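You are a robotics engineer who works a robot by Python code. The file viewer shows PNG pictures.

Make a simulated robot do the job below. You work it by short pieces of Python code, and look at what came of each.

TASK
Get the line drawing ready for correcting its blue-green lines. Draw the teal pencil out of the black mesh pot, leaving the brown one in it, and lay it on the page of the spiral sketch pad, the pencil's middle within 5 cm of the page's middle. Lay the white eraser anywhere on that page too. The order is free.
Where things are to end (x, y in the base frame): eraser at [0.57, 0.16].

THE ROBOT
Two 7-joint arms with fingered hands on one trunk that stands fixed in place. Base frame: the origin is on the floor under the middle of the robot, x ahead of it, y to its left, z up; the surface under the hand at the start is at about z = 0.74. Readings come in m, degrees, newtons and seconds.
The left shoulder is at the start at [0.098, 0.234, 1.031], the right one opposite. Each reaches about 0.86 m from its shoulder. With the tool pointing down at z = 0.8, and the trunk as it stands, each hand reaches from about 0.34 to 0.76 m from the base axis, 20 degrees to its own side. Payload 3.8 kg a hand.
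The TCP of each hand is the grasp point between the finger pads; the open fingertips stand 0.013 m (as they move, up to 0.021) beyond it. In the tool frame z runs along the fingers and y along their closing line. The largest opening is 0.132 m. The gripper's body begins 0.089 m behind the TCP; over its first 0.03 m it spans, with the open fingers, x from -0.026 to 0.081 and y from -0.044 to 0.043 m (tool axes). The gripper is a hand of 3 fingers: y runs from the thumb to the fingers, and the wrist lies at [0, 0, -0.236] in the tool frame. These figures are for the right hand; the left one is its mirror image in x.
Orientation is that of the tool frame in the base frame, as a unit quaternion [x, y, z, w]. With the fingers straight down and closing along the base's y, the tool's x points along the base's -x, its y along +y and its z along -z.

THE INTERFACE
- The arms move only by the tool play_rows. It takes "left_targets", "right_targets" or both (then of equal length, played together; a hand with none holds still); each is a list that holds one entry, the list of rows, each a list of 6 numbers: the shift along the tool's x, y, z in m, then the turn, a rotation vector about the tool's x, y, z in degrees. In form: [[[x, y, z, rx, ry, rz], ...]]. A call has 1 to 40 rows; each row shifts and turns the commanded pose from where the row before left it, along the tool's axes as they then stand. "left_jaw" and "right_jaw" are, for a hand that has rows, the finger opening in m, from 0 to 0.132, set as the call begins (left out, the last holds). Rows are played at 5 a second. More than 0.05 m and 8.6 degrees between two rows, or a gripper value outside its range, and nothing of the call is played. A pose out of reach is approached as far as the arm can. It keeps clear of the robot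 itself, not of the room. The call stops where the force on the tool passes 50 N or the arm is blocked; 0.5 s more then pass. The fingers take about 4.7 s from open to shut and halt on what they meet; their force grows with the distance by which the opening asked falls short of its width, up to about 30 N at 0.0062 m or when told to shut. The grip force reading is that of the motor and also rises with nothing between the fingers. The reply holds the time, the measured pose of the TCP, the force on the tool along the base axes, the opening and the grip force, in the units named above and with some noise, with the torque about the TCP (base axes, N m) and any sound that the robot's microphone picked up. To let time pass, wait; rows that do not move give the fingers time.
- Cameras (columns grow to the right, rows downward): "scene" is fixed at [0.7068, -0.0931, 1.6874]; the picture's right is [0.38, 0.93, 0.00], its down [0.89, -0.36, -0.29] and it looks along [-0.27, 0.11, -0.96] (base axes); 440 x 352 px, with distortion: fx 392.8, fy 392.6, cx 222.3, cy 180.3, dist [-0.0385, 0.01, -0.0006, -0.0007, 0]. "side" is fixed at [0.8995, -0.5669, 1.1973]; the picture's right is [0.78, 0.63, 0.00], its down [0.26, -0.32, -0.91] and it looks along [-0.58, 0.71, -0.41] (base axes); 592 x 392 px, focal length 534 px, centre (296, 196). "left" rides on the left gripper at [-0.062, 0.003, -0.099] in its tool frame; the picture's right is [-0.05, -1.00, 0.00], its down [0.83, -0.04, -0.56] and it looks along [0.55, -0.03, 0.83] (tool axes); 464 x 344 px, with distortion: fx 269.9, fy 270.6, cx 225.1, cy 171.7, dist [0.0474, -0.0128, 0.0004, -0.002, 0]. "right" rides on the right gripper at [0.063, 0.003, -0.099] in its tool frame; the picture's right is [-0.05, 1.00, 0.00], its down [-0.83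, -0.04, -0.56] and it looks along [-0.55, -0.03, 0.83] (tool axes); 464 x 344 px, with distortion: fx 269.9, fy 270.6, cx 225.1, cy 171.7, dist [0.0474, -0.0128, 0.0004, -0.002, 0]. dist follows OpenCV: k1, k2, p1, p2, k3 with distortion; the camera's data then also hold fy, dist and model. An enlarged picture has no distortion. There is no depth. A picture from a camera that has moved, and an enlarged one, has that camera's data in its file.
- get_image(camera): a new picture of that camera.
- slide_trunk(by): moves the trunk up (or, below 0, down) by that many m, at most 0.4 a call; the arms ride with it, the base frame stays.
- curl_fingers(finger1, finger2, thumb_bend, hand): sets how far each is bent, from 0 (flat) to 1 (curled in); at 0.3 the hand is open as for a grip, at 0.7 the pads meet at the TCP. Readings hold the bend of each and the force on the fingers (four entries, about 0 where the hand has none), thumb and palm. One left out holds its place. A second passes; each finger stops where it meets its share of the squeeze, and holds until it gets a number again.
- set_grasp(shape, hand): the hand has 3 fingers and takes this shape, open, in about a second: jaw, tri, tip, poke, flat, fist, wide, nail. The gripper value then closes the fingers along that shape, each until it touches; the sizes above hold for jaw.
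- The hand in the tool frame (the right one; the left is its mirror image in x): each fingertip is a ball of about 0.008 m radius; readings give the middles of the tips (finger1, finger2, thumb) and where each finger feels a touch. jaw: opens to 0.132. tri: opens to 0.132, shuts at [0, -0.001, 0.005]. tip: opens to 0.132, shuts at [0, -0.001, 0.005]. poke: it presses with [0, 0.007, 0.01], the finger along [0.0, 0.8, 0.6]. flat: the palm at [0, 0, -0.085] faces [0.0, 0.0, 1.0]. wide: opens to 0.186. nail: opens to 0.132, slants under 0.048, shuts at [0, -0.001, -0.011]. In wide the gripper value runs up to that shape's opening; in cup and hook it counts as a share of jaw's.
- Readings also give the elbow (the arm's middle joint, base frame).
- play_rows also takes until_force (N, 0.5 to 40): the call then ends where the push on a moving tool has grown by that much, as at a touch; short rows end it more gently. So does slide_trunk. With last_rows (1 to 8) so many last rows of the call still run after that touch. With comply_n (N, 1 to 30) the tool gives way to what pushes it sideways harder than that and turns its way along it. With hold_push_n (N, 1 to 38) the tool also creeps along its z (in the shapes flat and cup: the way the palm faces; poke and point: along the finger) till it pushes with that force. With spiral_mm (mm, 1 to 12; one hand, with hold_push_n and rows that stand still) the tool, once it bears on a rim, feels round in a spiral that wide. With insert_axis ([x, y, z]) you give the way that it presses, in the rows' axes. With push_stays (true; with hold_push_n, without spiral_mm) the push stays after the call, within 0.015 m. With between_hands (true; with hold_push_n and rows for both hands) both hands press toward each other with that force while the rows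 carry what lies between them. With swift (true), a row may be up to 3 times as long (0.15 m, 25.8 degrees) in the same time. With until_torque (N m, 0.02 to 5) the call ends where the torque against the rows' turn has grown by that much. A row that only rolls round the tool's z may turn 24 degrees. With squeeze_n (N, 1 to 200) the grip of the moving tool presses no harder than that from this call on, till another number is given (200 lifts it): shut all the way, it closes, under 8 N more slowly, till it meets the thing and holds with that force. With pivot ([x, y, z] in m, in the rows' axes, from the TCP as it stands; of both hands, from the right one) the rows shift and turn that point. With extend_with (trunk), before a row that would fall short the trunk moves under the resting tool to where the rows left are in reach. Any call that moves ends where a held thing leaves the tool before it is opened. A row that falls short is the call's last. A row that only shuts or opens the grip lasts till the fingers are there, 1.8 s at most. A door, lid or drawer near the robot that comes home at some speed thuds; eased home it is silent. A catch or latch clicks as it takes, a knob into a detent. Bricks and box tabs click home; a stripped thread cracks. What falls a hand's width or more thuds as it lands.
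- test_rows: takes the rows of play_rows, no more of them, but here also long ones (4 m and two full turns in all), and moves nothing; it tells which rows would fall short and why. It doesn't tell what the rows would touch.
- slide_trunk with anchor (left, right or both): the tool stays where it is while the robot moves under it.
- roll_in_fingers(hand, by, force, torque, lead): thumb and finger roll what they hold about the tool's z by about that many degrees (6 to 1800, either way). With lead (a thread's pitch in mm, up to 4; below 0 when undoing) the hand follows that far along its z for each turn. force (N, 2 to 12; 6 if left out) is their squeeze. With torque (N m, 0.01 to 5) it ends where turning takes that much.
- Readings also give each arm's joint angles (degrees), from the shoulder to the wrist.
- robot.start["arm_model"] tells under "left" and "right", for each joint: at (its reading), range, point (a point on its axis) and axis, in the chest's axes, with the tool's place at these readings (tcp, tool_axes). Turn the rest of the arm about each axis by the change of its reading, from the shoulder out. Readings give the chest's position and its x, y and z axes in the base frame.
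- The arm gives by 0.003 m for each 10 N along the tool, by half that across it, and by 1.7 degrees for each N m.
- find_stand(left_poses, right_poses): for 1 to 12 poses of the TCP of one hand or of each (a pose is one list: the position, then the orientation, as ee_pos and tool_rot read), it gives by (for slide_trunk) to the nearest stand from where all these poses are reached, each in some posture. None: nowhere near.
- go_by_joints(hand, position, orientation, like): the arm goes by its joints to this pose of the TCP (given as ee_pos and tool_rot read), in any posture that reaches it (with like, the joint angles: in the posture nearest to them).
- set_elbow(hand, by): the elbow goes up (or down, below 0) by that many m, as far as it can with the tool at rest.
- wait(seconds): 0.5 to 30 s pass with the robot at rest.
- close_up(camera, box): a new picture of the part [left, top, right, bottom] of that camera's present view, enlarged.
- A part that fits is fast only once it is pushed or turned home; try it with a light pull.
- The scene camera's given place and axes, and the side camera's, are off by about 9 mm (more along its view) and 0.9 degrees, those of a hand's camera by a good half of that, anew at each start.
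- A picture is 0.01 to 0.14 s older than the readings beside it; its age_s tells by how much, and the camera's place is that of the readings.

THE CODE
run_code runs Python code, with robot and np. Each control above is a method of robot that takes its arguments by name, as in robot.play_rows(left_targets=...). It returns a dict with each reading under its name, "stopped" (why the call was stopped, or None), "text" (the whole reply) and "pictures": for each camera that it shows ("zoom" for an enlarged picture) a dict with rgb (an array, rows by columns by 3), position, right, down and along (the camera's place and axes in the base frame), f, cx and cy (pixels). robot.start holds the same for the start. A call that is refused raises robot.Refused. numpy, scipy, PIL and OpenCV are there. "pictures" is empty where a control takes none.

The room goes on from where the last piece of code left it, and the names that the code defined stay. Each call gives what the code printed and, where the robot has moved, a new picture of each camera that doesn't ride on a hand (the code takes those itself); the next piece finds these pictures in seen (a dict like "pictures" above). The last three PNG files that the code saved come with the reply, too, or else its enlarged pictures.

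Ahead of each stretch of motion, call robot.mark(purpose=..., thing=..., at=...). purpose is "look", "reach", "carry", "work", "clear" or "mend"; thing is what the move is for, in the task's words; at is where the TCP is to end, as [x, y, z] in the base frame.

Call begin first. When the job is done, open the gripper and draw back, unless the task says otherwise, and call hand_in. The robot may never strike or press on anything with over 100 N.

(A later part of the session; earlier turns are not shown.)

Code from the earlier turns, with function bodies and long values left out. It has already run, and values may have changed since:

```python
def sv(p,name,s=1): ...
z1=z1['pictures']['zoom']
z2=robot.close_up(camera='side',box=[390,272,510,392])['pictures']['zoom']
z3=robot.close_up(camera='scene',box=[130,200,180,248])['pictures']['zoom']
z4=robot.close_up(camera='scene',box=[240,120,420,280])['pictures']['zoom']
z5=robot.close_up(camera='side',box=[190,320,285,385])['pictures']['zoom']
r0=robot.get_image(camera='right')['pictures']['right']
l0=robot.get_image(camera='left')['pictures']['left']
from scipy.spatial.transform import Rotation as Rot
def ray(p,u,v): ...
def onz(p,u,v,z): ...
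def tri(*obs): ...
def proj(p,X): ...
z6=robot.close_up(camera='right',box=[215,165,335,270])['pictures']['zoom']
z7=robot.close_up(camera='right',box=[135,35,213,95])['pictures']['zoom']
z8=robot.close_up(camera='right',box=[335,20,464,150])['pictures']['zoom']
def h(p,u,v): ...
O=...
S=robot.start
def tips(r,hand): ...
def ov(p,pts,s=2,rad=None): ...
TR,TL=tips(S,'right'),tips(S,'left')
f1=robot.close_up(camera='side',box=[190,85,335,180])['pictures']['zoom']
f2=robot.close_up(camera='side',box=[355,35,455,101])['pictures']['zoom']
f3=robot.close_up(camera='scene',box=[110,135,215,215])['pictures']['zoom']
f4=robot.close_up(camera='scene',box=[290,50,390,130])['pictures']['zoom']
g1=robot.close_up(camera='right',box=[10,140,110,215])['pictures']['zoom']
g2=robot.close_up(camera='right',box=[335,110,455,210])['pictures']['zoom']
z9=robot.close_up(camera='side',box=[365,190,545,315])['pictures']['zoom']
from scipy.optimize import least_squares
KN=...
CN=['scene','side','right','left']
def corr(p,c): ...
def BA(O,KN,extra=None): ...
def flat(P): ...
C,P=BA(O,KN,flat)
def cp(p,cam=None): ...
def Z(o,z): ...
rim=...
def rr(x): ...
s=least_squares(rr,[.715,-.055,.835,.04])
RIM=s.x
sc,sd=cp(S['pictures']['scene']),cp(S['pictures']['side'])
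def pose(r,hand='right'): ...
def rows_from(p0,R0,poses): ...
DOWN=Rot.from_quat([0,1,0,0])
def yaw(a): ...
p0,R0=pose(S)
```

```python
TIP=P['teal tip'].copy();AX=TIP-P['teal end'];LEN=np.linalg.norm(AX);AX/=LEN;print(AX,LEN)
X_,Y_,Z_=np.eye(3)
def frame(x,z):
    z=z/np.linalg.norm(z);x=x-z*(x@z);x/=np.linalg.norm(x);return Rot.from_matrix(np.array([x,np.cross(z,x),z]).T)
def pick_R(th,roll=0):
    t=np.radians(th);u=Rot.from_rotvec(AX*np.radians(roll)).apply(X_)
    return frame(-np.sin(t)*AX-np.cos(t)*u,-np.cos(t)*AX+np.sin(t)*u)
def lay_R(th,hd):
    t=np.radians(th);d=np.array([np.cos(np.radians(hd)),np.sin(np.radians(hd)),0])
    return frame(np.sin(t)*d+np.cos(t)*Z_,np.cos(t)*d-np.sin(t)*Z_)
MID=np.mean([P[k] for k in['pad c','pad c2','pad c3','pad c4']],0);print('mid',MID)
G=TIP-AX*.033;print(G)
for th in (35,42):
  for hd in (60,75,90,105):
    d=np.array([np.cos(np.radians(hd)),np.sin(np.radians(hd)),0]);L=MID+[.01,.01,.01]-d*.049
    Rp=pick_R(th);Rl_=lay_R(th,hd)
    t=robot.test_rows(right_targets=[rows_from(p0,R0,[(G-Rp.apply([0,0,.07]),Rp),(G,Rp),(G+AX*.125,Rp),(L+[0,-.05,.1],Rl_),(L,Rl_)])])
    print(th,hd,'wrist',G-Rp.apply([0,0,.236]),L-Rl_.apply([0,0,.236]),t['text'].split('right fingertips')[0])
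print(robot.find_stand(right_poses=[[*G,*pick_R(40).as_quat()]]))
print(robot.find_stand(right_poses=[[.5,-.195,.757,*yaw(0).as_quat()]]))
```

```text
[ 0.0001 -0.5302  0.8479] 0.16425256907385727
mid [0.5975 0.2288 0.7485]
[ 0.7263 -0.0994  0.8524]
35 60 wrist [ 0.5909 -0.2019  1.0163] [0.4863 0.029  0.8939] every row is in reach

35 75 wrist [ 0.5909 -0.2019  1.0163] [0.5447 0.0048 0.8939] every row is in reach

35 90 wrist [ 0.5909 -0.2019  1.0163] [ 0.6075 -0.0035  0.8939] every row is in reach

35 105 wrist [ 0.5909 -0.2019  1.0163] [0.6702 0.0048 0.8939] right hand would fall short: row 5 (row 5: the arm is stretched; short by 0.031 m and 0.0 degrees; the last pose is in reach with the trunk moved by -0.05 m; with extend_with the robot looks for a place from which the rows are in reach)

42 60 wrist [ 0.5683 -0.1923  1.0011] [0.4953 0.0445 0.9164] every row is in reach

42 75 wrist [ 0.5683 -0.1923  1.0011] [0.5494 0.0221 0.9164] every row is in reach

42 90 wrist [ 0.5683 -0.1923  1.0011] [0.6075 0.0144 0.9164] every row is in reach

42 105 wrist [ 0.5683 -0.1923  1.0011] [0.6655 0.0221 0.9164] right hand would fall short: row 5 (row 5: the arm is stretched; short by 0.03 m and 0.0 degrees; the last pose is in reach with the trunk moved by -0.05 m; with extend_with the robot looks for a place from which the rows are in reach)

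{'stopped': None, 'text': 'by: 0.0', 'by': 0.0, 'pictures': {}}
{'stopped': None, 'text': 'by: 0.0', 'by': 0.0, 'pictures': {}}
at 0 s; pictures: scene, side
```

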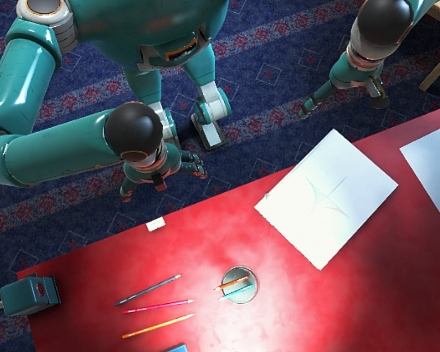

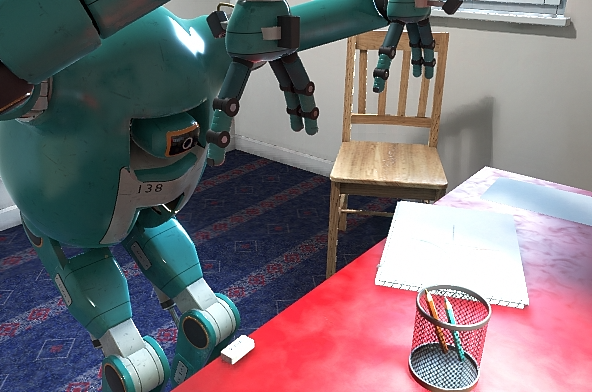

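```python
robot.mark(purpose='reach',thing='white eraser',at=[.5035,-.194,.758])
r=robot.set_grasp(shape='tip',hand='right')
def show(r):
    print('stopped',r['stopped'],'t',r['time_s'])
    for l in r['text'].split('\n'):
        if not l.startswith('left_') and not l.startswith('chest ax') and not l.startswith('time'): print(l)
show(r)
def cu(cam,box):
    p=robot.close_up(camera=cam,box=[int(v) for v in box])['pictures']['zoom'];p['cam']=cam;return p
def gi(cam):
    p=robot.get_image(camera=cam)['pictures'][cam];p['cam']=cam;return p
a=cu('side',[150,10,390,180]);b=gi('right')
ov(cp(a),tips(r,'right'),2,.008).save('a.png');ov(cp(b),tips(r,'right'),2,.008).save('b.png')
```

```text
stopped None t 0.9
right_ee_pos: [0.4929, -0.1288, 1.0026]
right_tool_rot: [-0.001, 1.0, 0.0, 0.001]
right_contact_force: [0.1, 0.9, -0.7]
right_torque: [0.01, -0.02, 0.02]
right_width: 0.132
right_grip_force: 0.1
right_shape: tip
right_bend: [0.3, 0.3, 0.3]
right_finger forces: [0.0, 0.0, 0.0, 0.1, 0.0, 0.0]
right_fingertips: [[0.0112, 0.0741, 0.0044], [-0.0122, 0.0745, 0.0054], [-0.0004, -0.0751, 0.0044]]
right_joint angles: [123.7, 58.2, -52.6, 96.4, 105.0, -115.2, -18.4]
right_elbow: [0.3835, -0.3728, 1.105]
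trunk travel left (down, up): [-0.326, 0.156]
chest position: [0.0509, -0.0006, 1.0265]
at 1 s; pictures: scene, side, a.png, b.png
```

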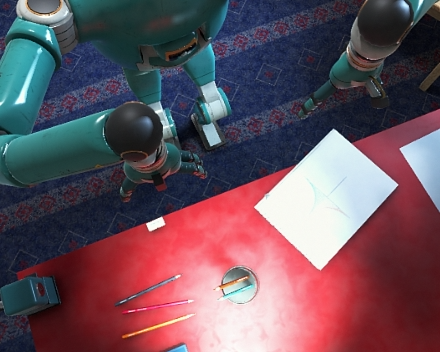

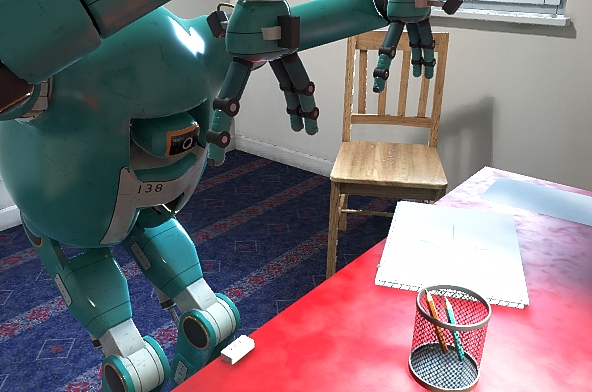

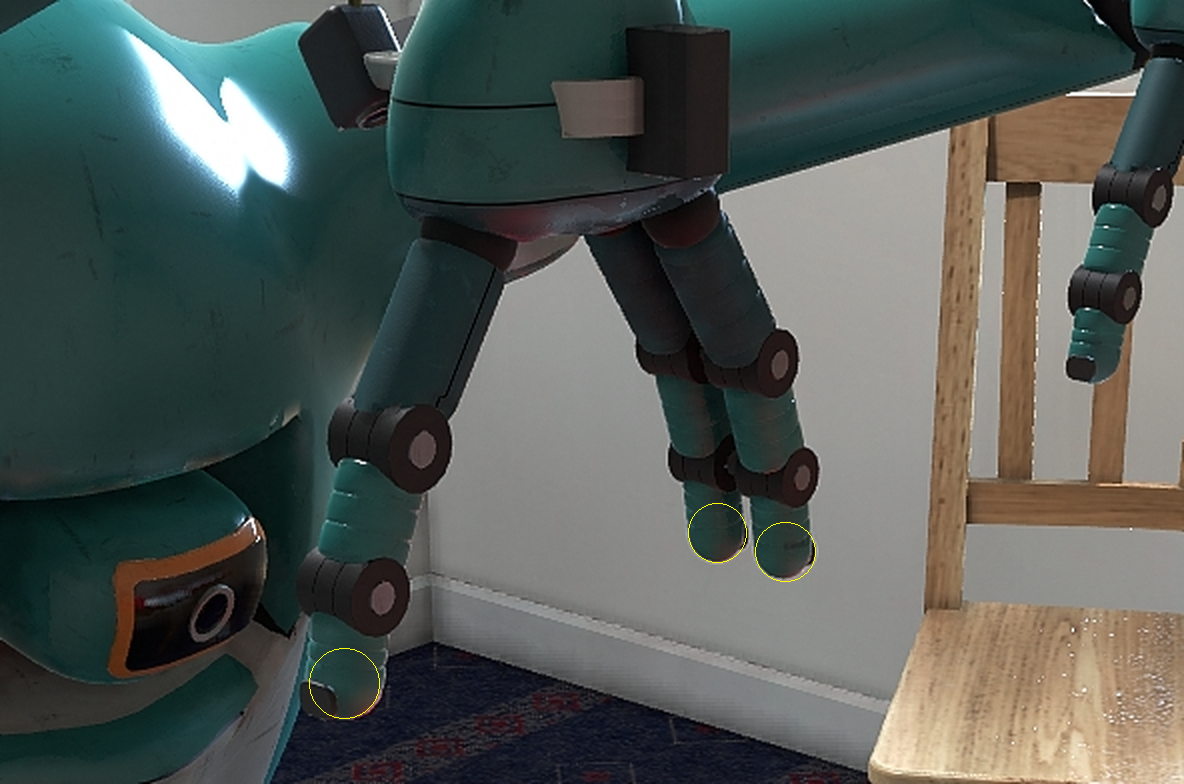

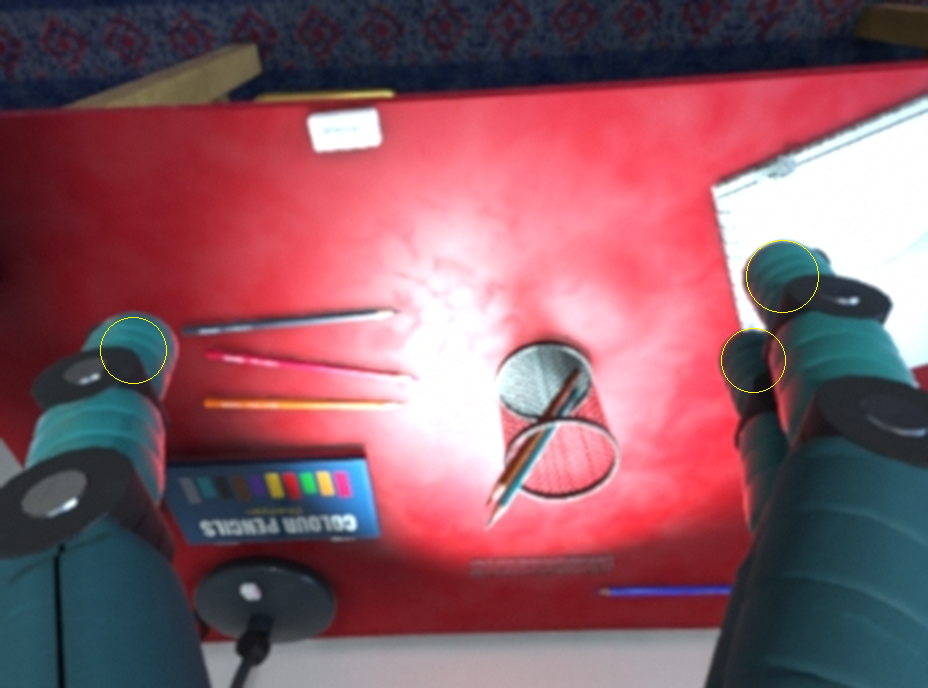

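```python
from scipy.spatial.transform import Slerp
from math import comb
def ease(n):
    t=np.arange(1,n+1)/n;return (1-np.cos(np.pi*t))/2
def bez(pts,s):
    pts=np.array(pts,float);n=len(pts)-1
    return sum(comb(n,i)*(s**i*(1-s)**(n-i))[:,None]*pts[i] for i in range(n+1))
def path(pts,Ra,Rb,n,r0=0,r1=1):
    ss=np.linspace(0,1,400);B=bez(pts,ss);L=np.r_[0,np.cumsum(np.linalg.norm(np.diff(B,axis=0),axis=1))]
    e=ease(n);s=np.interp(e*L[-1],L,ss) if L[-1]>1e-6 else e
    t=np.clip((np.arange(1,n+1)/n-r0)/(r1-r0),0,1);sl=Slerp([0,1],Rot.concatenate([Ra,Rb]))
    return [(p,sl(float(k))) for p,k in zip(bez(pts,s),(1-np.cos(np.pi*t))/2)]
def chk(rows):
    a=np.array(rows);print('rows',len(a),'max step',np.linalg.norm(a[:,:3],axis=1).max().round(4),np.linalg.norm(a[:,3:],axis=1).max().round(2))
ER=np.array([.5036,-.1945,.75]);RE=yaw(-87.5)
p,R=pose(r);tgt=np.array([*ER[:2],.785])
rows=rows_from(p,R,path([p,tgt+[0,0,.08],tgt],R,RE,17));chk(rows)
t=robot.test_rows(right_targets=[rows])['text'];print(t)
if t.startswith('every'):
    r=robot.play_rows(right_targets=[rows],right_jaw=.038);show(r)
    a=cu('side',[165,280,310,380]);b=gi('right')
    ov(cp(a),tips(r,'right'),2,.008).save('a.png');ov(cp(b),[P['er D'],P['er i'],ER,*tips(r,'right')],2).save('b.png')
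```

```text
rows 17 max step 0.0212 8.08
every row is in reach
right fingertips at the last pose, as now bent (base frame): [[0.577, -0.179, 0.781], [0.578, -0.203, 0.781], [0.428, -0.197, 0.782]]
stopped None t 4.6
right_ee_pos: [0.5021, -0.195, 0.7869]
right_tool_rot: [0.692, 0.722, -0.002, -0.002]
right_contact_force: [-0.1, 0.0, 0.2]
right_torque: [0.03, -0.02, 0.02]
right_width: 0.0373
right_grip_force: 0.0
right_shape: tip
right_bend: [0.58, 0.58, 0.59]
right_finger forces: [0.0, 0.0, 0.1, 0.0, 0.0, 0.0]
right_fingertips: [[0.0116, 0.0268, 0.0056], [-0.0122, 0.0273, 0.0057], [-0.0004, -0.0279, 0.0038]]
right_joint angles: [110.1, 71.2, -76.7, 109.2, 93.4, -83.9, 60.5]
right_elbow: [0.3411, -0.4446, 1.0553]
right joints allow a turn about the tool's z of: [110.0, -230.0]
trunk travel left (down, up): [-0.326, 0.156]
chest position: [0.0509, -0.0006, 1.0265]
at 5 s; pictures: scene, side, a.png, b.png
```

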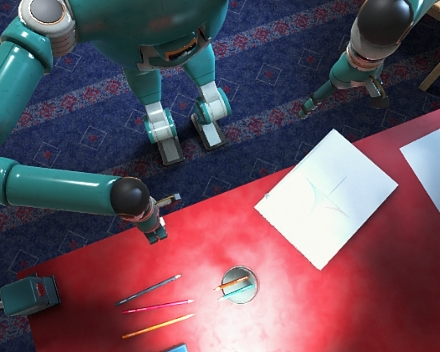

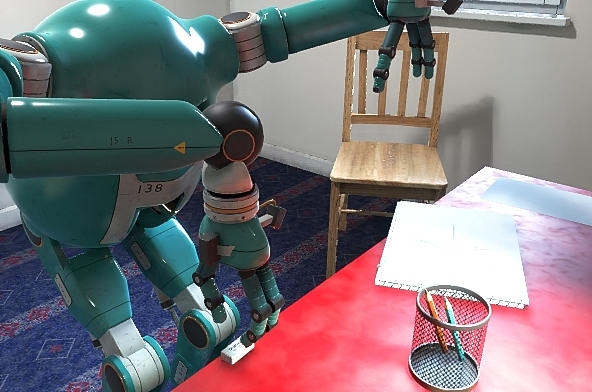

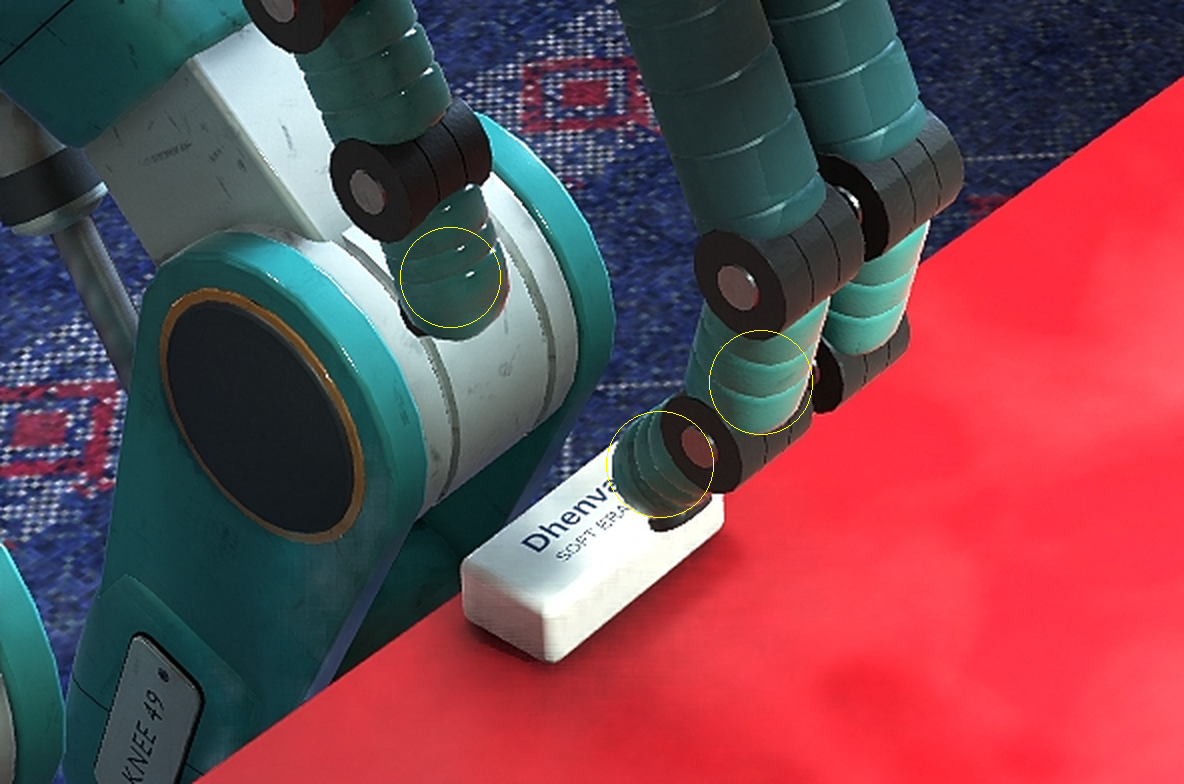

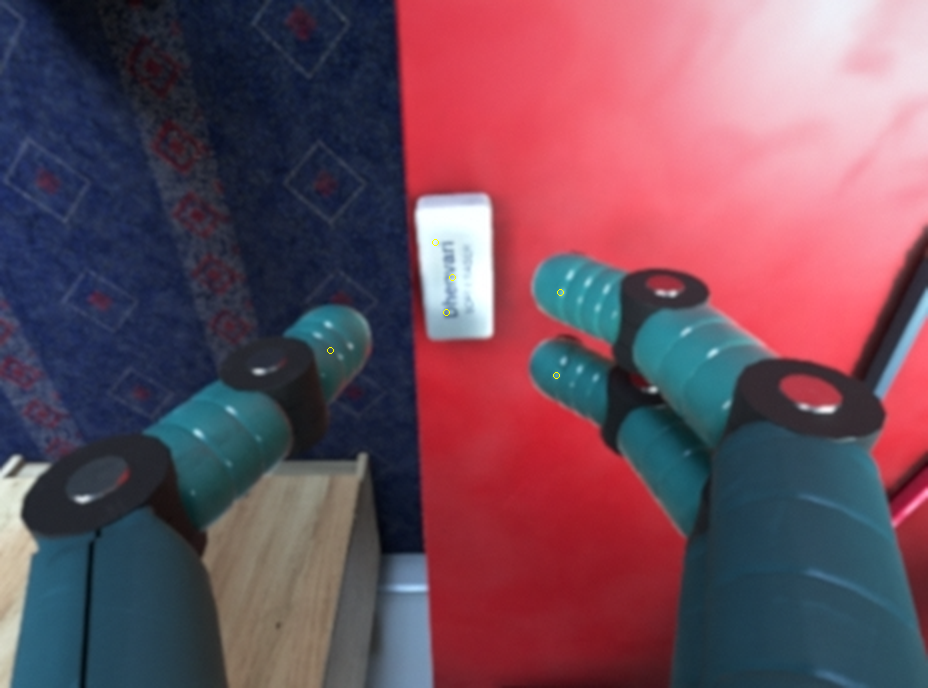

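```python
e1=cu('right',[140,85,300,205]);r1=r
ov(cp(e1),tips(r,'right'),2,.008).save('a.png')
```

```text
at 5 s; pictures: a.png
```

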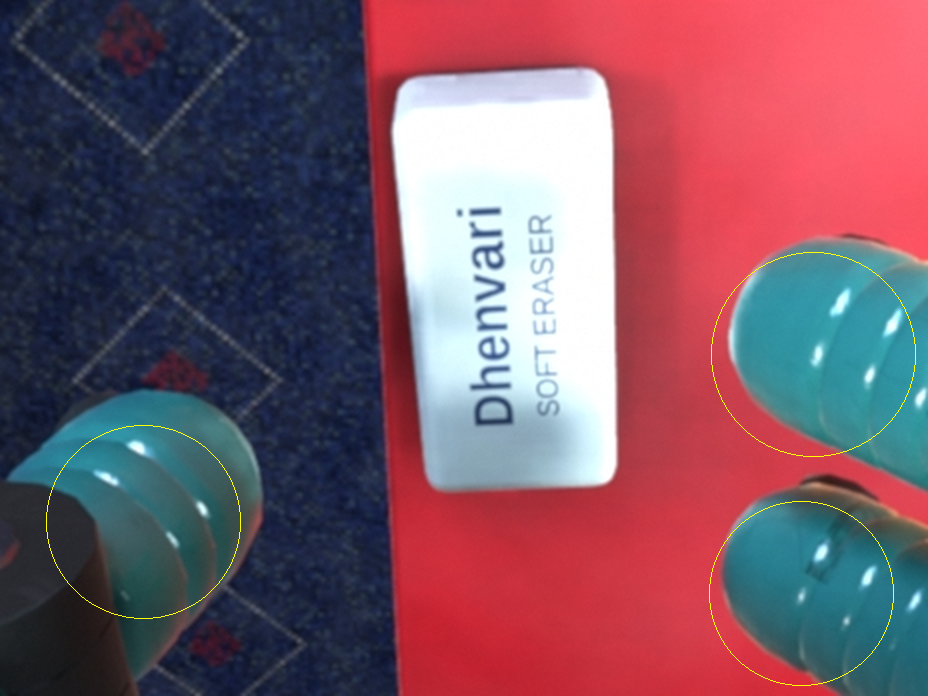

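```python
O['er D'].append(h(e1,493,412));O['er i'].append(h(e1,461,213))
T1=tips(r1,'right');KN+=[(h(e1,829,337),T1[0]),(h(e1,812,578),T1[1]),(h(e1,152,502),T1[2])]
C,P=BA(O,KN,flat)
zt=P['er D'][2]
cs=np.array([Z(h(e1,*q),zt-.001) for q in [(390,112),(614,102),(618,485),(428,493)]]);print(cs,cs.mean(0))
```

```text
rms 0.545691966166603 2.6393485995879287
scene [ 0.0049  0.0117 -0.0184] [-0.5945 -0.7719 -0.3537]
side [0.     0.0017 0.0083] [ 0.1634 -0.144  -0.4668]
right [-0.0003 -0.0059 -0.007 ] [-0.7443  0.0391 -0.11  ]
left [ 0.  0. -0.] [ 0.  0. -0.]
teal tip [ 0.7268 -0.1172  0.8809] [0.0009 0.0007 0.0011]
brown tip [ 0.7052 -0.117   0.881 ] [0.0008 0.0006 0.001 ]
teal cone base [ 0.7272 -0.1056  0.8621] [0.0012 0.0012 0.0017]
brown cone base [ 0.7054 -0.1054  0.8622] [0.0012 0.0011 0.0017]
teal end [ 0.7269 -0.0302  0.7416] [0.0012 0.0013 0.0022]
brown end [ 0.705  -0.0306  0.7418] [0.0012 0.0013 0.0022]
er D [ 0.5023 -0.2064  0.7511] [0.0005 0.0007 0.0012]
er i [ 0.4995 -0.1842  0.751 ] [0.0005 0.0007 0.0013]
er c1 [ 0.5147 -0.2155  0.7492] [0.0011 0.0012 0.0021]
er c2 [ 0.513  -0.1742  0.75  ] [0.0011 0.0011 0.0021]
pad c [0.56   0.0493 0.7485] [0.0007 0.0008 0.0014]
pad c2 [0.7537 0.1328 0.7481] [0.0009 0.0013 0.0015]
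pad c3 [0.4414 0.3242 0.7493] [0.0014 0.0017 0.0015]
pad c4 [0.6369 0.4064 0.7492] [0.0011 0.0021 0.0016]
d0 [0.5973 0.2236 0.7492] [0.0009 0.0014 0.0015]
d1 [0.5278 0.1949 0.7492] [0.001  0.0013 0.0015]
d2 [0.5677 0.2934 0.7492] [0.001  0.0016 0.0015]
d3 [0.6675 0.2533 0.7493] [0.0009 0.0016 0.0016]
d4 [0.6263 0.1533 0.7493] [0.0008 0.0012 0.0015]
sheet [0.5495 0.4621 0.7393] [0.0014 0.0024 0.0019]
hole1 [0.5686 0.0586 0.7498] [0.0007 0.0008 0.0014]
hole3 [0.5918 0.0685 0.7497] [0.0007 0.0009 0.0014]
[[ 0.4931 -0.1747  0.7501]
 [ 0.5136 -0.1739  0.7501]
 [ 0.5156 -0.2162  0.7501]
 [ 0.4953 -0.2172  0.7501]] [ 0.5044 -0.1955  0.7501]
at 5 s; pictures: none, as the robot has not moved
```

```python
B0=np.array([r0['right'],r0['down'],r0['along']]).T
CAMT=R0.inv().apply(r0['position']-p0);CAMR=R0.inv()*Rot.from_matrix(B0)
def now():
    q=robot.get_image(camera='right');c=q['pictures']['right']
    if 'right_ee_pos' in q: return pose(q)
    R=Rot.from_matrix(np.array([c['right'],c['down'],c['along']]).T)*CAMR.inv();return c['position']-R.apply(CAMT),R
p,R=now();print(p,R.as_quat())
tgt=np.array([.5044,-.1955,.7538])
rows=rows_from(p,R,path([p,tgt+[0,0,.02],tgt],R,RE,7));chk(rows)
r=robot.play_rows(right_targets=[rows],until_force=3);show(r)
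a=cu('side',[185,310,290,380]);b=gi('right');sv(a,'a.png');sv(b,'b.png',2);print(now()[0])
```

```text
[ 0.5025 -0.1927  0.7866] [ 0.6905  0.7233 -0.0021 -0.0018]
rows 7 max step 0.0074 0.08
stopped stopped in row 7 (right hand): the force on the tool changed by as much as was asked; the commanded pose now lies on the row's line, as far along as the tool got t 6.9
right_ee_pos: [0.5067, -0.1964, 0.7556]
right_tool_rot: [0.693, 0.721, 0.004, 0.001]
right_contact_force: [-0.1, 0.5, -0.6]
right_torque: [-0.02, -0.01, 0.0]
right_width: 0.0372
right_grip_force: 0.0
right_shape: tip
right_bend: [0.59, 0.59, 0.59]
right_finger forces: [0.2, 0.3, 0.1, 0.1, 0.1, 0.0]
right_fingertips: [[0.0123, 0.0274, 0.0057], [-0.0122, 0.0276, 0.0049], [-0.0004, -0.0279, 0.0038]]
right_touch: [-, [-0.0129, 0.0256, 0.015], -]
right_joint angles: [106.6, 70.4, -77.7, 108.8, 89.6, -80.5, 60.7]
right_elbow: [0.3443, -0.4448, 1.0411]
right joints allow a turn about the tool's z of: [110.0, -230.0]
trunk travel left (down, up): [-0.326, 0.156]
chest position: [0.0508, -0.0006, 1.0265]
stopped in row 7 (right hand): the force on the tool changed by as much as was asked; the commanded pose now lies on the row's line, as far along as the tool got
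[ 0.5062 -0.1955  0.7531]
at 7 s; pictures: scene, side, a.png, b.png
```

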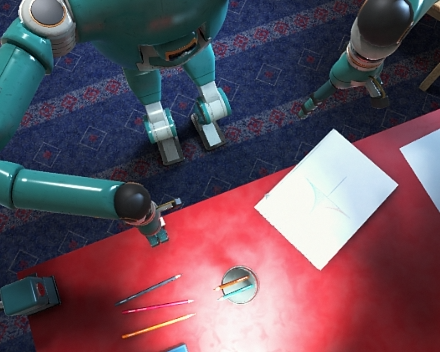

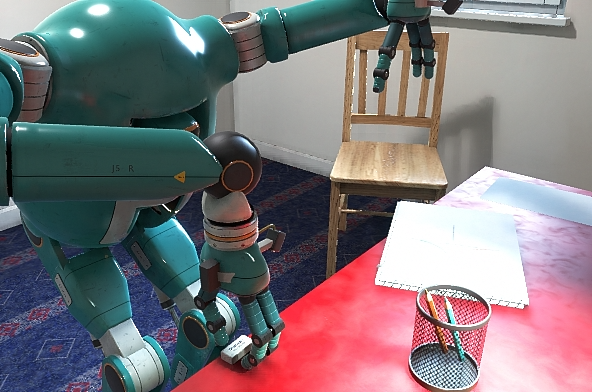

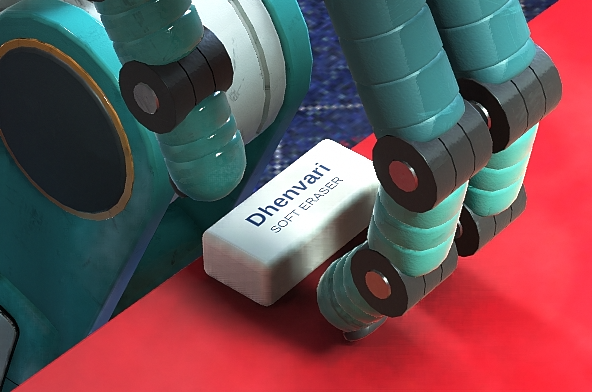

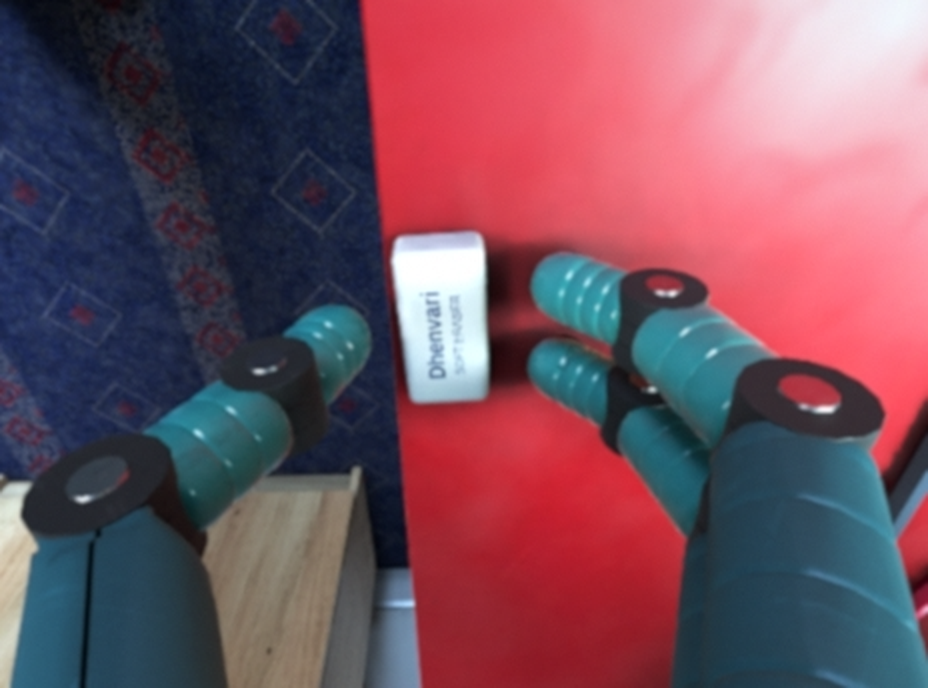

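```python
for i in range(4): print(now()[0])
print(CAMT)
r=robot.play_rows(right_targets=[[[0,-.001,0,0,0,0]]+[[0]*6]*4],right_jaw=0,squeeze_n=8);show(r)
a=cu('side',[185,310,290,380]);b=gi('right');sv(a,'a.png');sv(b,'b.png',2);print(now()[0])
```

```text
[ 0.5062 -0.1955  0.7531]
[ 0.5062 -0.1955  0.7531]
[ 0.5062 -0.1955  0.7531]
[ 0.5062 -0.1955  0.7531]
[ 0.0615  0.0037 -0.1006]
stopped None t 8.4
right_ee_pos: [0.5046, -0.1966, 0.7554]
right_tool_rot: [0.693, 0.721, 0.004, 0.001]
right_contact_force: [0.2, -0.2, 0.5]
right_mean force: [0.45, 0.05, 0.93]
right_torque: [-0.03, 0.01, -0.01]
right_width: 0.0165
right_grip_force: 8.2
right_shape: tip
right_bend: [0.66, 0.66, 0.65]
right_finger forces: [4.0, 3.5, 0.0, 0.1, 7.4, 0.0]
right_fingertips: [[0.012, 0.0149, 0.0049], [-0.012, 0.0157, 0.0056], [0.0001, -0.0166, 0.0042]]
right_touch: [[0.0109, 0.0096, 0.0047], [-0.0117, 0.01, 0.0051], [-0.0004, -0.0116, 0.0039]]
right_joint angles: [106.5, 70.6, -77.6, 109.1, 89.6, -80.5, 60.8]
right_elbow: [0.3441, -0.4486, 1.039]
right joints allow a turn about the tool's z of: [110.0, -230.0]
trunk travel left (down, up): [-0.326, 0.156]
chest position: [0.0509, -0.0006, 1.0265]
[ 0.5053 -0.1974  0.7544]
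at 8 s; pictures: scene, side, a.png, b.png
```

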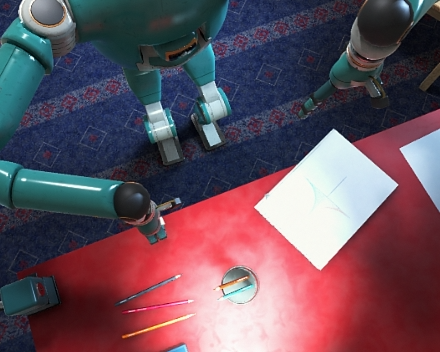

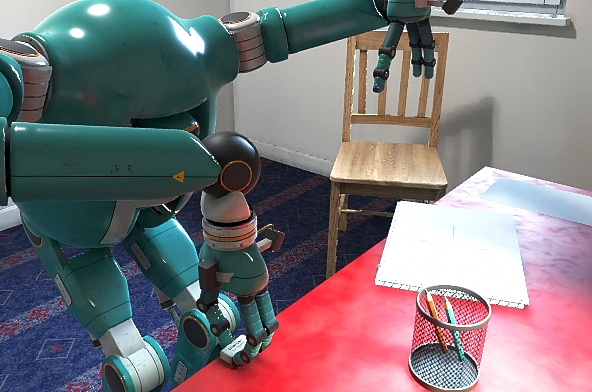

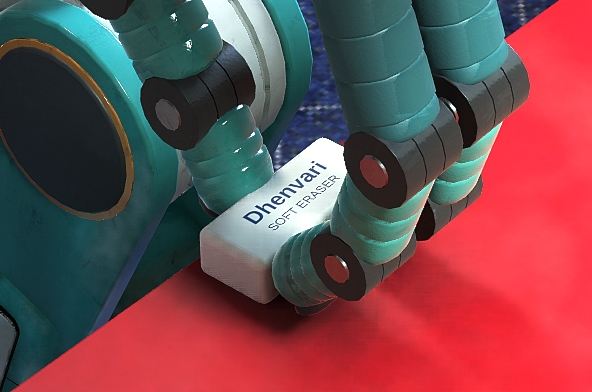

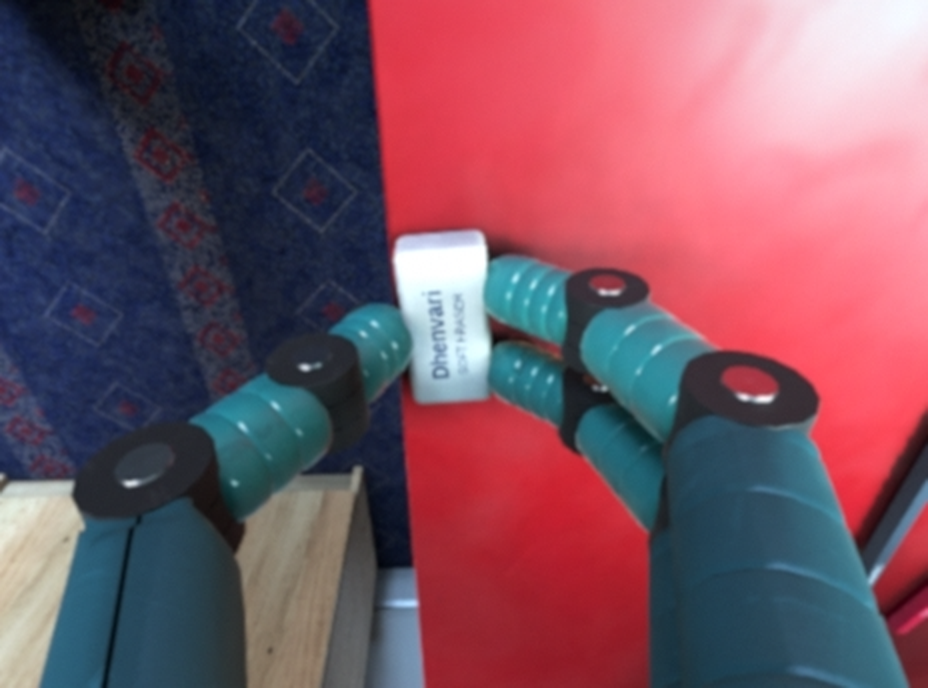

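```python
def hv(a): return np.array([np.cos(np.radians(a)),np.sin(np.radians(a)),0])
RE2=Rot.from_rotvec(np.radians(3)*np.cross(Z_,hv(240)))*yaw(-68)
print(RE2.apply([0,0,-.236]))
p,R=pose(r);tgt=np.array([.57,.16,.776])
ps=path([p,p+[0,0,.09],tgt+[-.02,-.04,.075],tgt],R,RE2,18,.1,.9)
print(np.array([q for q,_ in ps]))
rows=rows_from(p,R,ps);chk(rows)
t=robot.test_rows(right_targets=[rows+[[0,0,.013,0,0,0]]])['text'];print(t)
if t.startswith('every'):
    robot.mark(purpose='carry',thing='white eraser',at=[.57,.16,.765])
    r=robot.play_rows(right_targets=[rows]);show(r)
    a=cu('side',[350,170,490,290]);b=gi('right');sv(a,'a.png');sv(b,'b.png',2)
```

```text
[-0.0062 -0.0107  0.2357]
[[ 0.5046 -0.1965  0.7585]
 [ 0.5049 -0.1946  0.7674]
 [ 0.5059 -0.1874  0.7803]
 [ 0.5081 -0.1725  0.7937]
 [ 0.5114 -0.1507  0.8054]
 [ 0.5155 -0.1237  0.8147]
 [ 0.5203 -0.0928  0.8215]
 [ 0.5255 -0.0594  0.8259]
 [ 0.5312 -0.0248  0.8278]
 [ 0.5371  0.0098  0.8275]
 [ 0.543   0.0433  0.8248]
 [ 0.5488  0.0744  0.82  ]
 [ 0.5543  0.1019  0.8131]
 [ 0.5594  0.1247  0.8046]
 [ 0.5638  0.142   0.7949]
 [ 0.5672  0.153   0.7856]
 [ 0.5693  0.1585  0.7786]
 [ 0.57    0.16    0.776 ]]
rows 18 max step 0.0351 2.15
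every row is in reach
right fingertips at the last pose, as now bent (base frame): [[0.579, 0.177, 0.757], [0.589, 0.155, 0.756], [0.554, 0.154, 0.756]]
stopped None t 12.3
right_ee_pos: [0.5705, 0.1581, 0.7737]
right_tool_rot: [0.561, 0.827, 0.024, 0.001]
right_contact_force: [-0.1, -0.5, 0.6]
right_torque: [-0.01, 0.03, 0.0]
right_width: 0.0164
right_grip_force: 7.9
right_shape: tip
right_bend: [0.66, 0.65, 0.65]
right_finger forces: [4.0, 3.6, 0.0, 0.0, 7.6, 0.0]
right_fingertips: [[0.012, 0.0149, 0.0049], [-0.012, 0.0157, 0.0056], [0.0001, -0.0166, 0.0042]]
right_touch: [[0.0099, 0.0088, 0.005], [-0.0122, 0.0093, 0.0049], [0.0, -0.011, 0.0041]]
right_joint angles: [123.2, 5.7, -76.7, 39.7, 89.6, -85.0, 38.5]
right_elbow: [0.3861, -0.0932, 1.0206]
right joints allow a turn about the tool's z of: [130.0, -210.0]
trunk travel left (down, up): [-0.326, 0.156]
chest position: [0.0509, -0.0005, 1.0264]
at 12 s; pictures: scene, side, a.png, b.png
```

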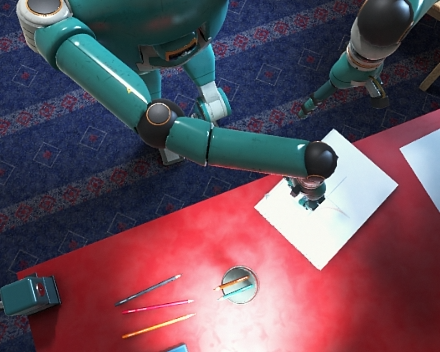

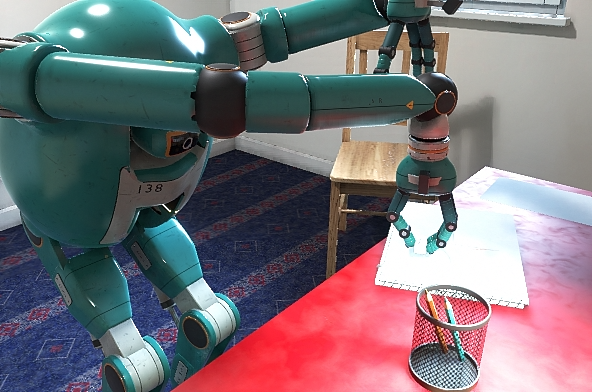

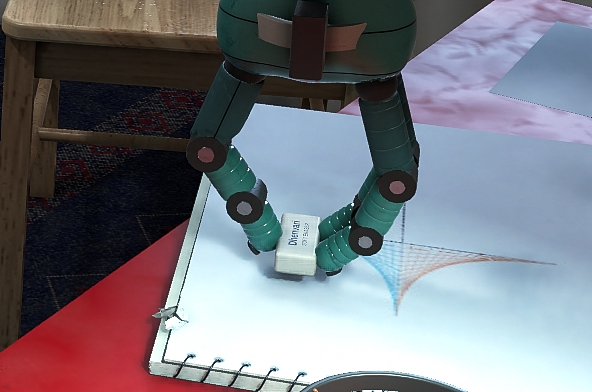

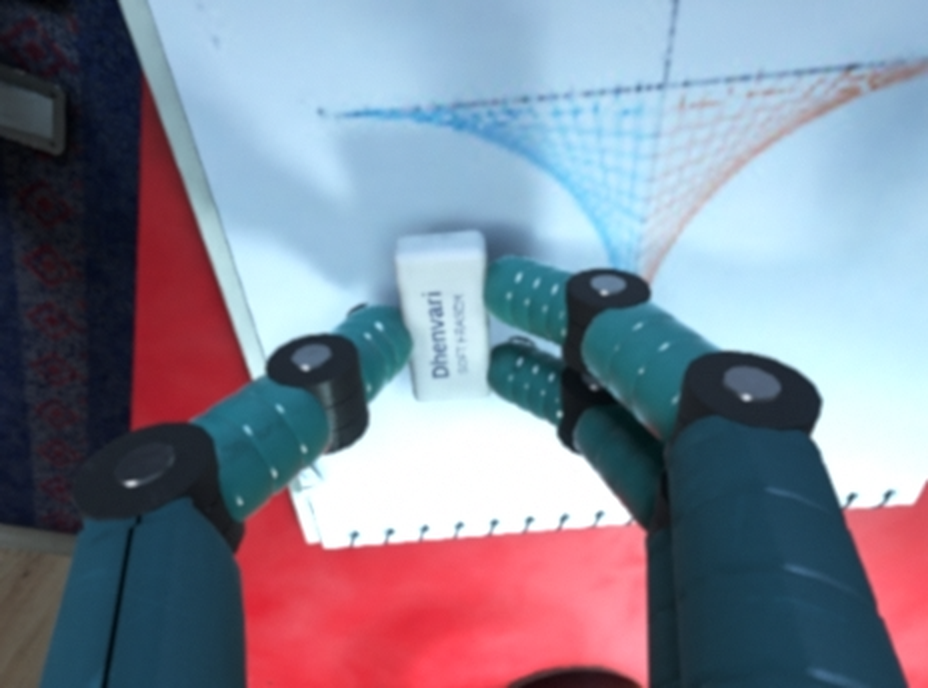

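```python
p,R=pose(r);tgt=np.array([.5708,.1595,.762])
rows=rows_from(p,R,[(p+(tgt-p)*k,R) for k in (.3,.55,.72,.86,1)])
r=robot.play_rows(right_targets=[rows],until_force=2.5);show(r)
if r['stopped']:
    robot.mark(purpose='clear',thing='white eraser',at=[float(v) for v in r['right_ee_pos']])
    r=robot.play_rows(right_targets=[[[0]*6]*2],right_jaw=.034);show(r)
a=cu('side',[350,170,490,290]);e2=gi('right');r2=r;sv(a,'a.png');sv(e2,'b.png',2)
```

```text
stopped stopped in row 5 (right hand): the force on the tool changed by as much as was asked; the commanded pose now lies on the row's line, as far along as the tool got t 13.9
right_ee_pos: [0.5698, 0.161, 0.7657]
right_tool_rot: [0.561, 0.828, 0.025, 0.001]
right_contact_force: [0.2, 0.4, 0.0]
right_torque: [-0.01, -0.01, 0.03]
right_width: 0.0167
right_grip_force: 7.8
right_shape: tip
right_bend: [0.66, 0.65, 0.65]
right_finger forces: [4.2, 4.0, 0.0, 0.1, 8.0, 0.0]
right_fingertips: [[0.012, 0.0149, 0.0049], [-0.012, 0.0157, 0.0056], [0.0001, -0.0166, 0.0042]]
right_touch: [[0.0113, 0.0086, 0.0041], [-0.0116, 0.0095, 0.0053], [0.0001, -0.0117, 0.0037]]
right_joint angles: [122.4, 5.1, -76.8, 39.0, 89.0, -84.3, 38.1]
right_elbow: [0.3888, -0.0898, 1.0155]
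right joints allow a turn about the tool's z of: [130.0, -210.0]
trunk travel left (down, up): [-0.326, 0.156]
chest position: [0.0509, -0.0006, 1.0264]
stopped in row 5 (right hand): the force on the tool changed by as much as was asked; the commanded pose now lies on the row's line, as far along as the tool got
stopped None t 15.2
right_ee_pos: [0.57, 0.1606, 0.7662]
right_tool_rot: [0.561, 0.828, 0.025, -0.001]
right_contact_force: [-0.4, 0.4, 1.2]
right_mean force: [0.36, 0.09, 0.88]
right_torque: [-0.02, 0.01, 0.01]
right_width: 0.0355
right_grip_force: 0.1
right_shape: tip
right_bend: [0.6, 0.6, 0.59]
right_finger forces: [0.1, 0.0, 0.0, 0.0, 0.7, 0.0]
right_fingertips: [[0.0128, 0.0243, 0.0049], [-0.0117, 0.0246, 0.0053], [0.0001, -0.0273, 0.004]]
right_touch: [-, -, [-0.005, -0.0299, 0.0146]]
right_joint angles: [122.5, 5.1, -76.7, 38.9, 89.1, -84.4, 38.1]
right_elbow: [0.3913, -0.0907, 1.0153]
right joints allow a turn about the tool's z of: [130.0, -210.0]
trunk travel left (down, up): [-0.326, 0.156]
chest position: [0.0509, -0.0006, 1.0264]
at 15 s; pictures: scene, side, a.png, b.png
```

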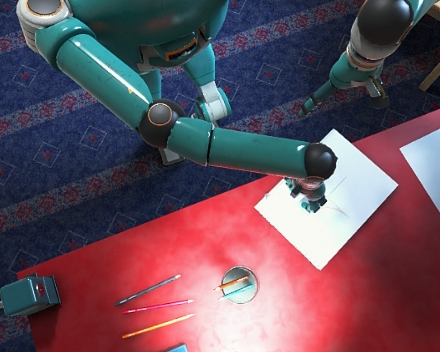

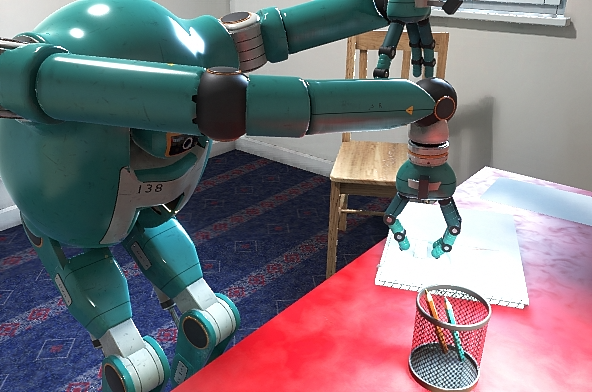

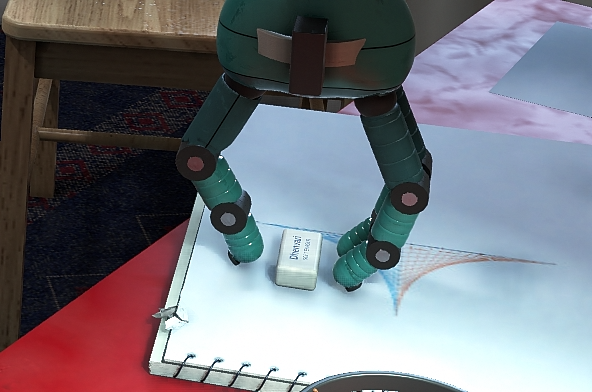

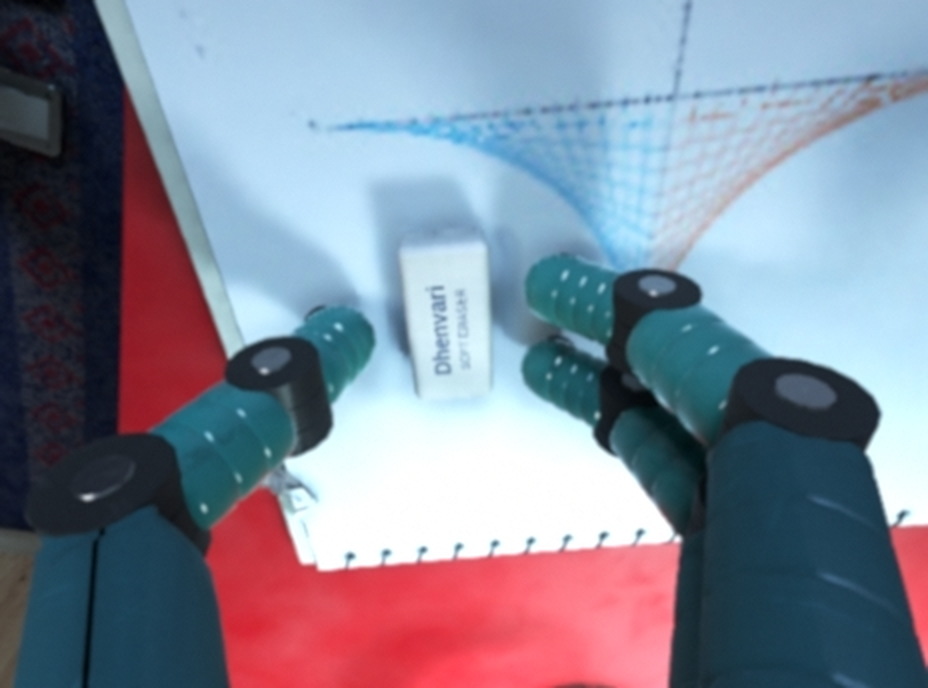

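```python
TIP=P['teal tip'].copy();AX=TIP-P['teal end'];LEN=np.linalg.norm(AX);AX/=LEN;NN=np.cross(AX,X_);NN/=np.linalg.norm(NN);print(AX,NN,LEN)
MID=np.mean([P[k] for k in['pad c','pad c2','pad c3','pad c4']],0)
s=least_squares(rr,RIM);RIM=s.x;print(RIM,MID)
def pickR(psi): 
    a=np.radians(psi);return frame(-AX,np.cos(a)*X_-np.sin(a)*NN)
def fing(w):
    out=[]
    for x,sg,rad,z in((.012,1,.008,.005),(-.012,1,.008,.005),(0,-1,.0095,.004)):
        y=w/2+(.008 if sg>0 else .009)
        K=np.array([[x,sg*y,z],[x,sg*(y+.0125),z-.0125],[x,sg*(y+.026),z-.038],[x,sg*.022,-.085]])
        pts=[(K[i]+(K[i+1]-K[i])*t,rad+(.002*t if i==0 else .003)) for i in range(3) for t in np.linspace(0,1,10)]+[(np.array([x+d,sg*y,.013]),.002) for d in(-.004,.004)]
        out.append(pts)
    return out
an=np.linspace(0,2*np.pi,200);RP=np.c_[RIM[0]+RIM[3]*np.cos(an),RIM[1]+RIM[3]*np.sin(an),0*an+RIM[2]]
ss=np.linspace(0,.16,161);BP=P['brown tip']-ss[:,None]*AX;BR=np.minimum(ss/.022,1)*.0045
def clear(p,R,w):
    o=[]
    for f in fing(w):
        Q=p+R.apply(np.array([q for q,_ in f]));rad=np.array([k for _,k in f])
        o+=[(np.linalg.norm(Q[:,None]-RP,axis=2)-rad[:,None]-.002).min(),(np.linalg.norm(Q[:,None]-BP,axis=2)-rad[:,None]-BR).min()]
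    return np.array(o)*1000
for sg in(.032,.035):
  for psi in(0,10,18):
    Rp=pickR(psi);G=TIP-AX*sg-Rp.apply([0,-.001,.0045])
    print(sg,psi,'shut',clear(G,Rp,.004).round(1),'way',np.min([clear(G-Rp.apply([0,0,d]),Rp,.026) for d in np.linspace(0,.07,30)],0).round(1))
def layR(hd,lean,pitch):
    d=hv(hd);return Rot.from_rotvec(np.radians(pitch)*np.cross(d,Z_)*-1)*Rot.from_rotvec(-np.radians(lean)*d)*frame(d,-Z_)
p,R=pose(r);Rp=pickR(8);G=TIP-AX*.034-Rp.apply([0,-.001,.0045])
for lean in (0,6,10,14,18):
    RL=layR(112,lean,2);L=np.array([.628,.181,.766])
    t=robot.test_rows(right_targets=[rows_from(p,R,[(p+[0,0,.05],R),(G-Rp.apply([0,0,.06]),Rp),(G,Rp),(G+[0,-.04,.125],Rp),(L+[0,-.02,.05],RL),(L,RL)])])
    print(lean,RL.apply([0,0,-.236]),RL.apply([.131,0,0]),t['text'].split('right fingertips')[0])
```

```text
[-0.0005 -0.5293  0.8484] [-0.      0.8484  0.5293] 0.1642619822347873
[ 0.7159 -0.0604  0.8365  0.0395] [0.598  0.2282 0.7488]
0.032 0 shut [ 8.2  9.7 23.3  9.8  3.8  7.2] way [ 8.8  9.3 29.1  9.4  7.7  7.2]
0.032 10 shut [ 7.4 12.5 23.2 12.6  3.4  3.7] way [13.5 13.  29.7 13.1  6.4  3.5]
0.032 18 shut [ 6.  14.3 22.9 14.4  3.   0.8] way [12.3 16.  28.9 16.   5.5  0.6]
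0.035 0 shut [ 7.6  9.7 20.8  9.7  1.   7.2] way [ 6.2  9.3 26.6  9.3  5.5  7.2]
0.035 10 shut [ 6.7 12.5 20.7 12.5  0.5  3.7] way [11.  13.  27.5 13.   4.   3.5]
0.035 18 shut [ 5.1 14.3 20.4 14.3  0.1  0.8] way [10.8 16.  26.6 16.   2.8  0.6]
0 [-0.0031  0.0076  0.2359] [-0.049   0.1214 -0.0046] right hand would fall short: row 5, 6 (row 5: the arm is stretched; short by 0.048 m and 12.0 degrees; no clear posture reaches the last pose from here; it does with the tool turned by [28.0, -12.0, 1.0] degrees about the base axes; with extend_with the robot looks for a place from which the rows are in reach)

6 [-0.0259 -0.0016  0.2346] [-0.049   0.1214 -0.0046] right hand would fall short: row 5, 6 (row 5: the arm is stretched; short by 0.022 m and 5.0 degrees; no clear posture reaches the last pose from here; it does with the tool turned by [28.0, -12.0, 3.0] degrees about the base axes; with extend_with the robot looks for a place from which the rows are in reach)

10 [-0.041  -0.0078  0.2323] [-0.049   0.1214 -0.0046] right hand would fall short: row 6 (row 6: the arm is stretched; short by 0.055 m and 0.0 degrees; the last pose is in reach with the trunk moved by -0.1 m; with extend_with the robot looks for a place from which the rows are in reach)

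14 [-0.0559 -0.014   0.2289] [-0.049   0.1214 -0.0046] every row is in reach

18 [-0.0706 -0.0201  0.2243] [-0.049   0.1214 -0.0046] every row is in reach
at 15 s; pictures: scene, side
```

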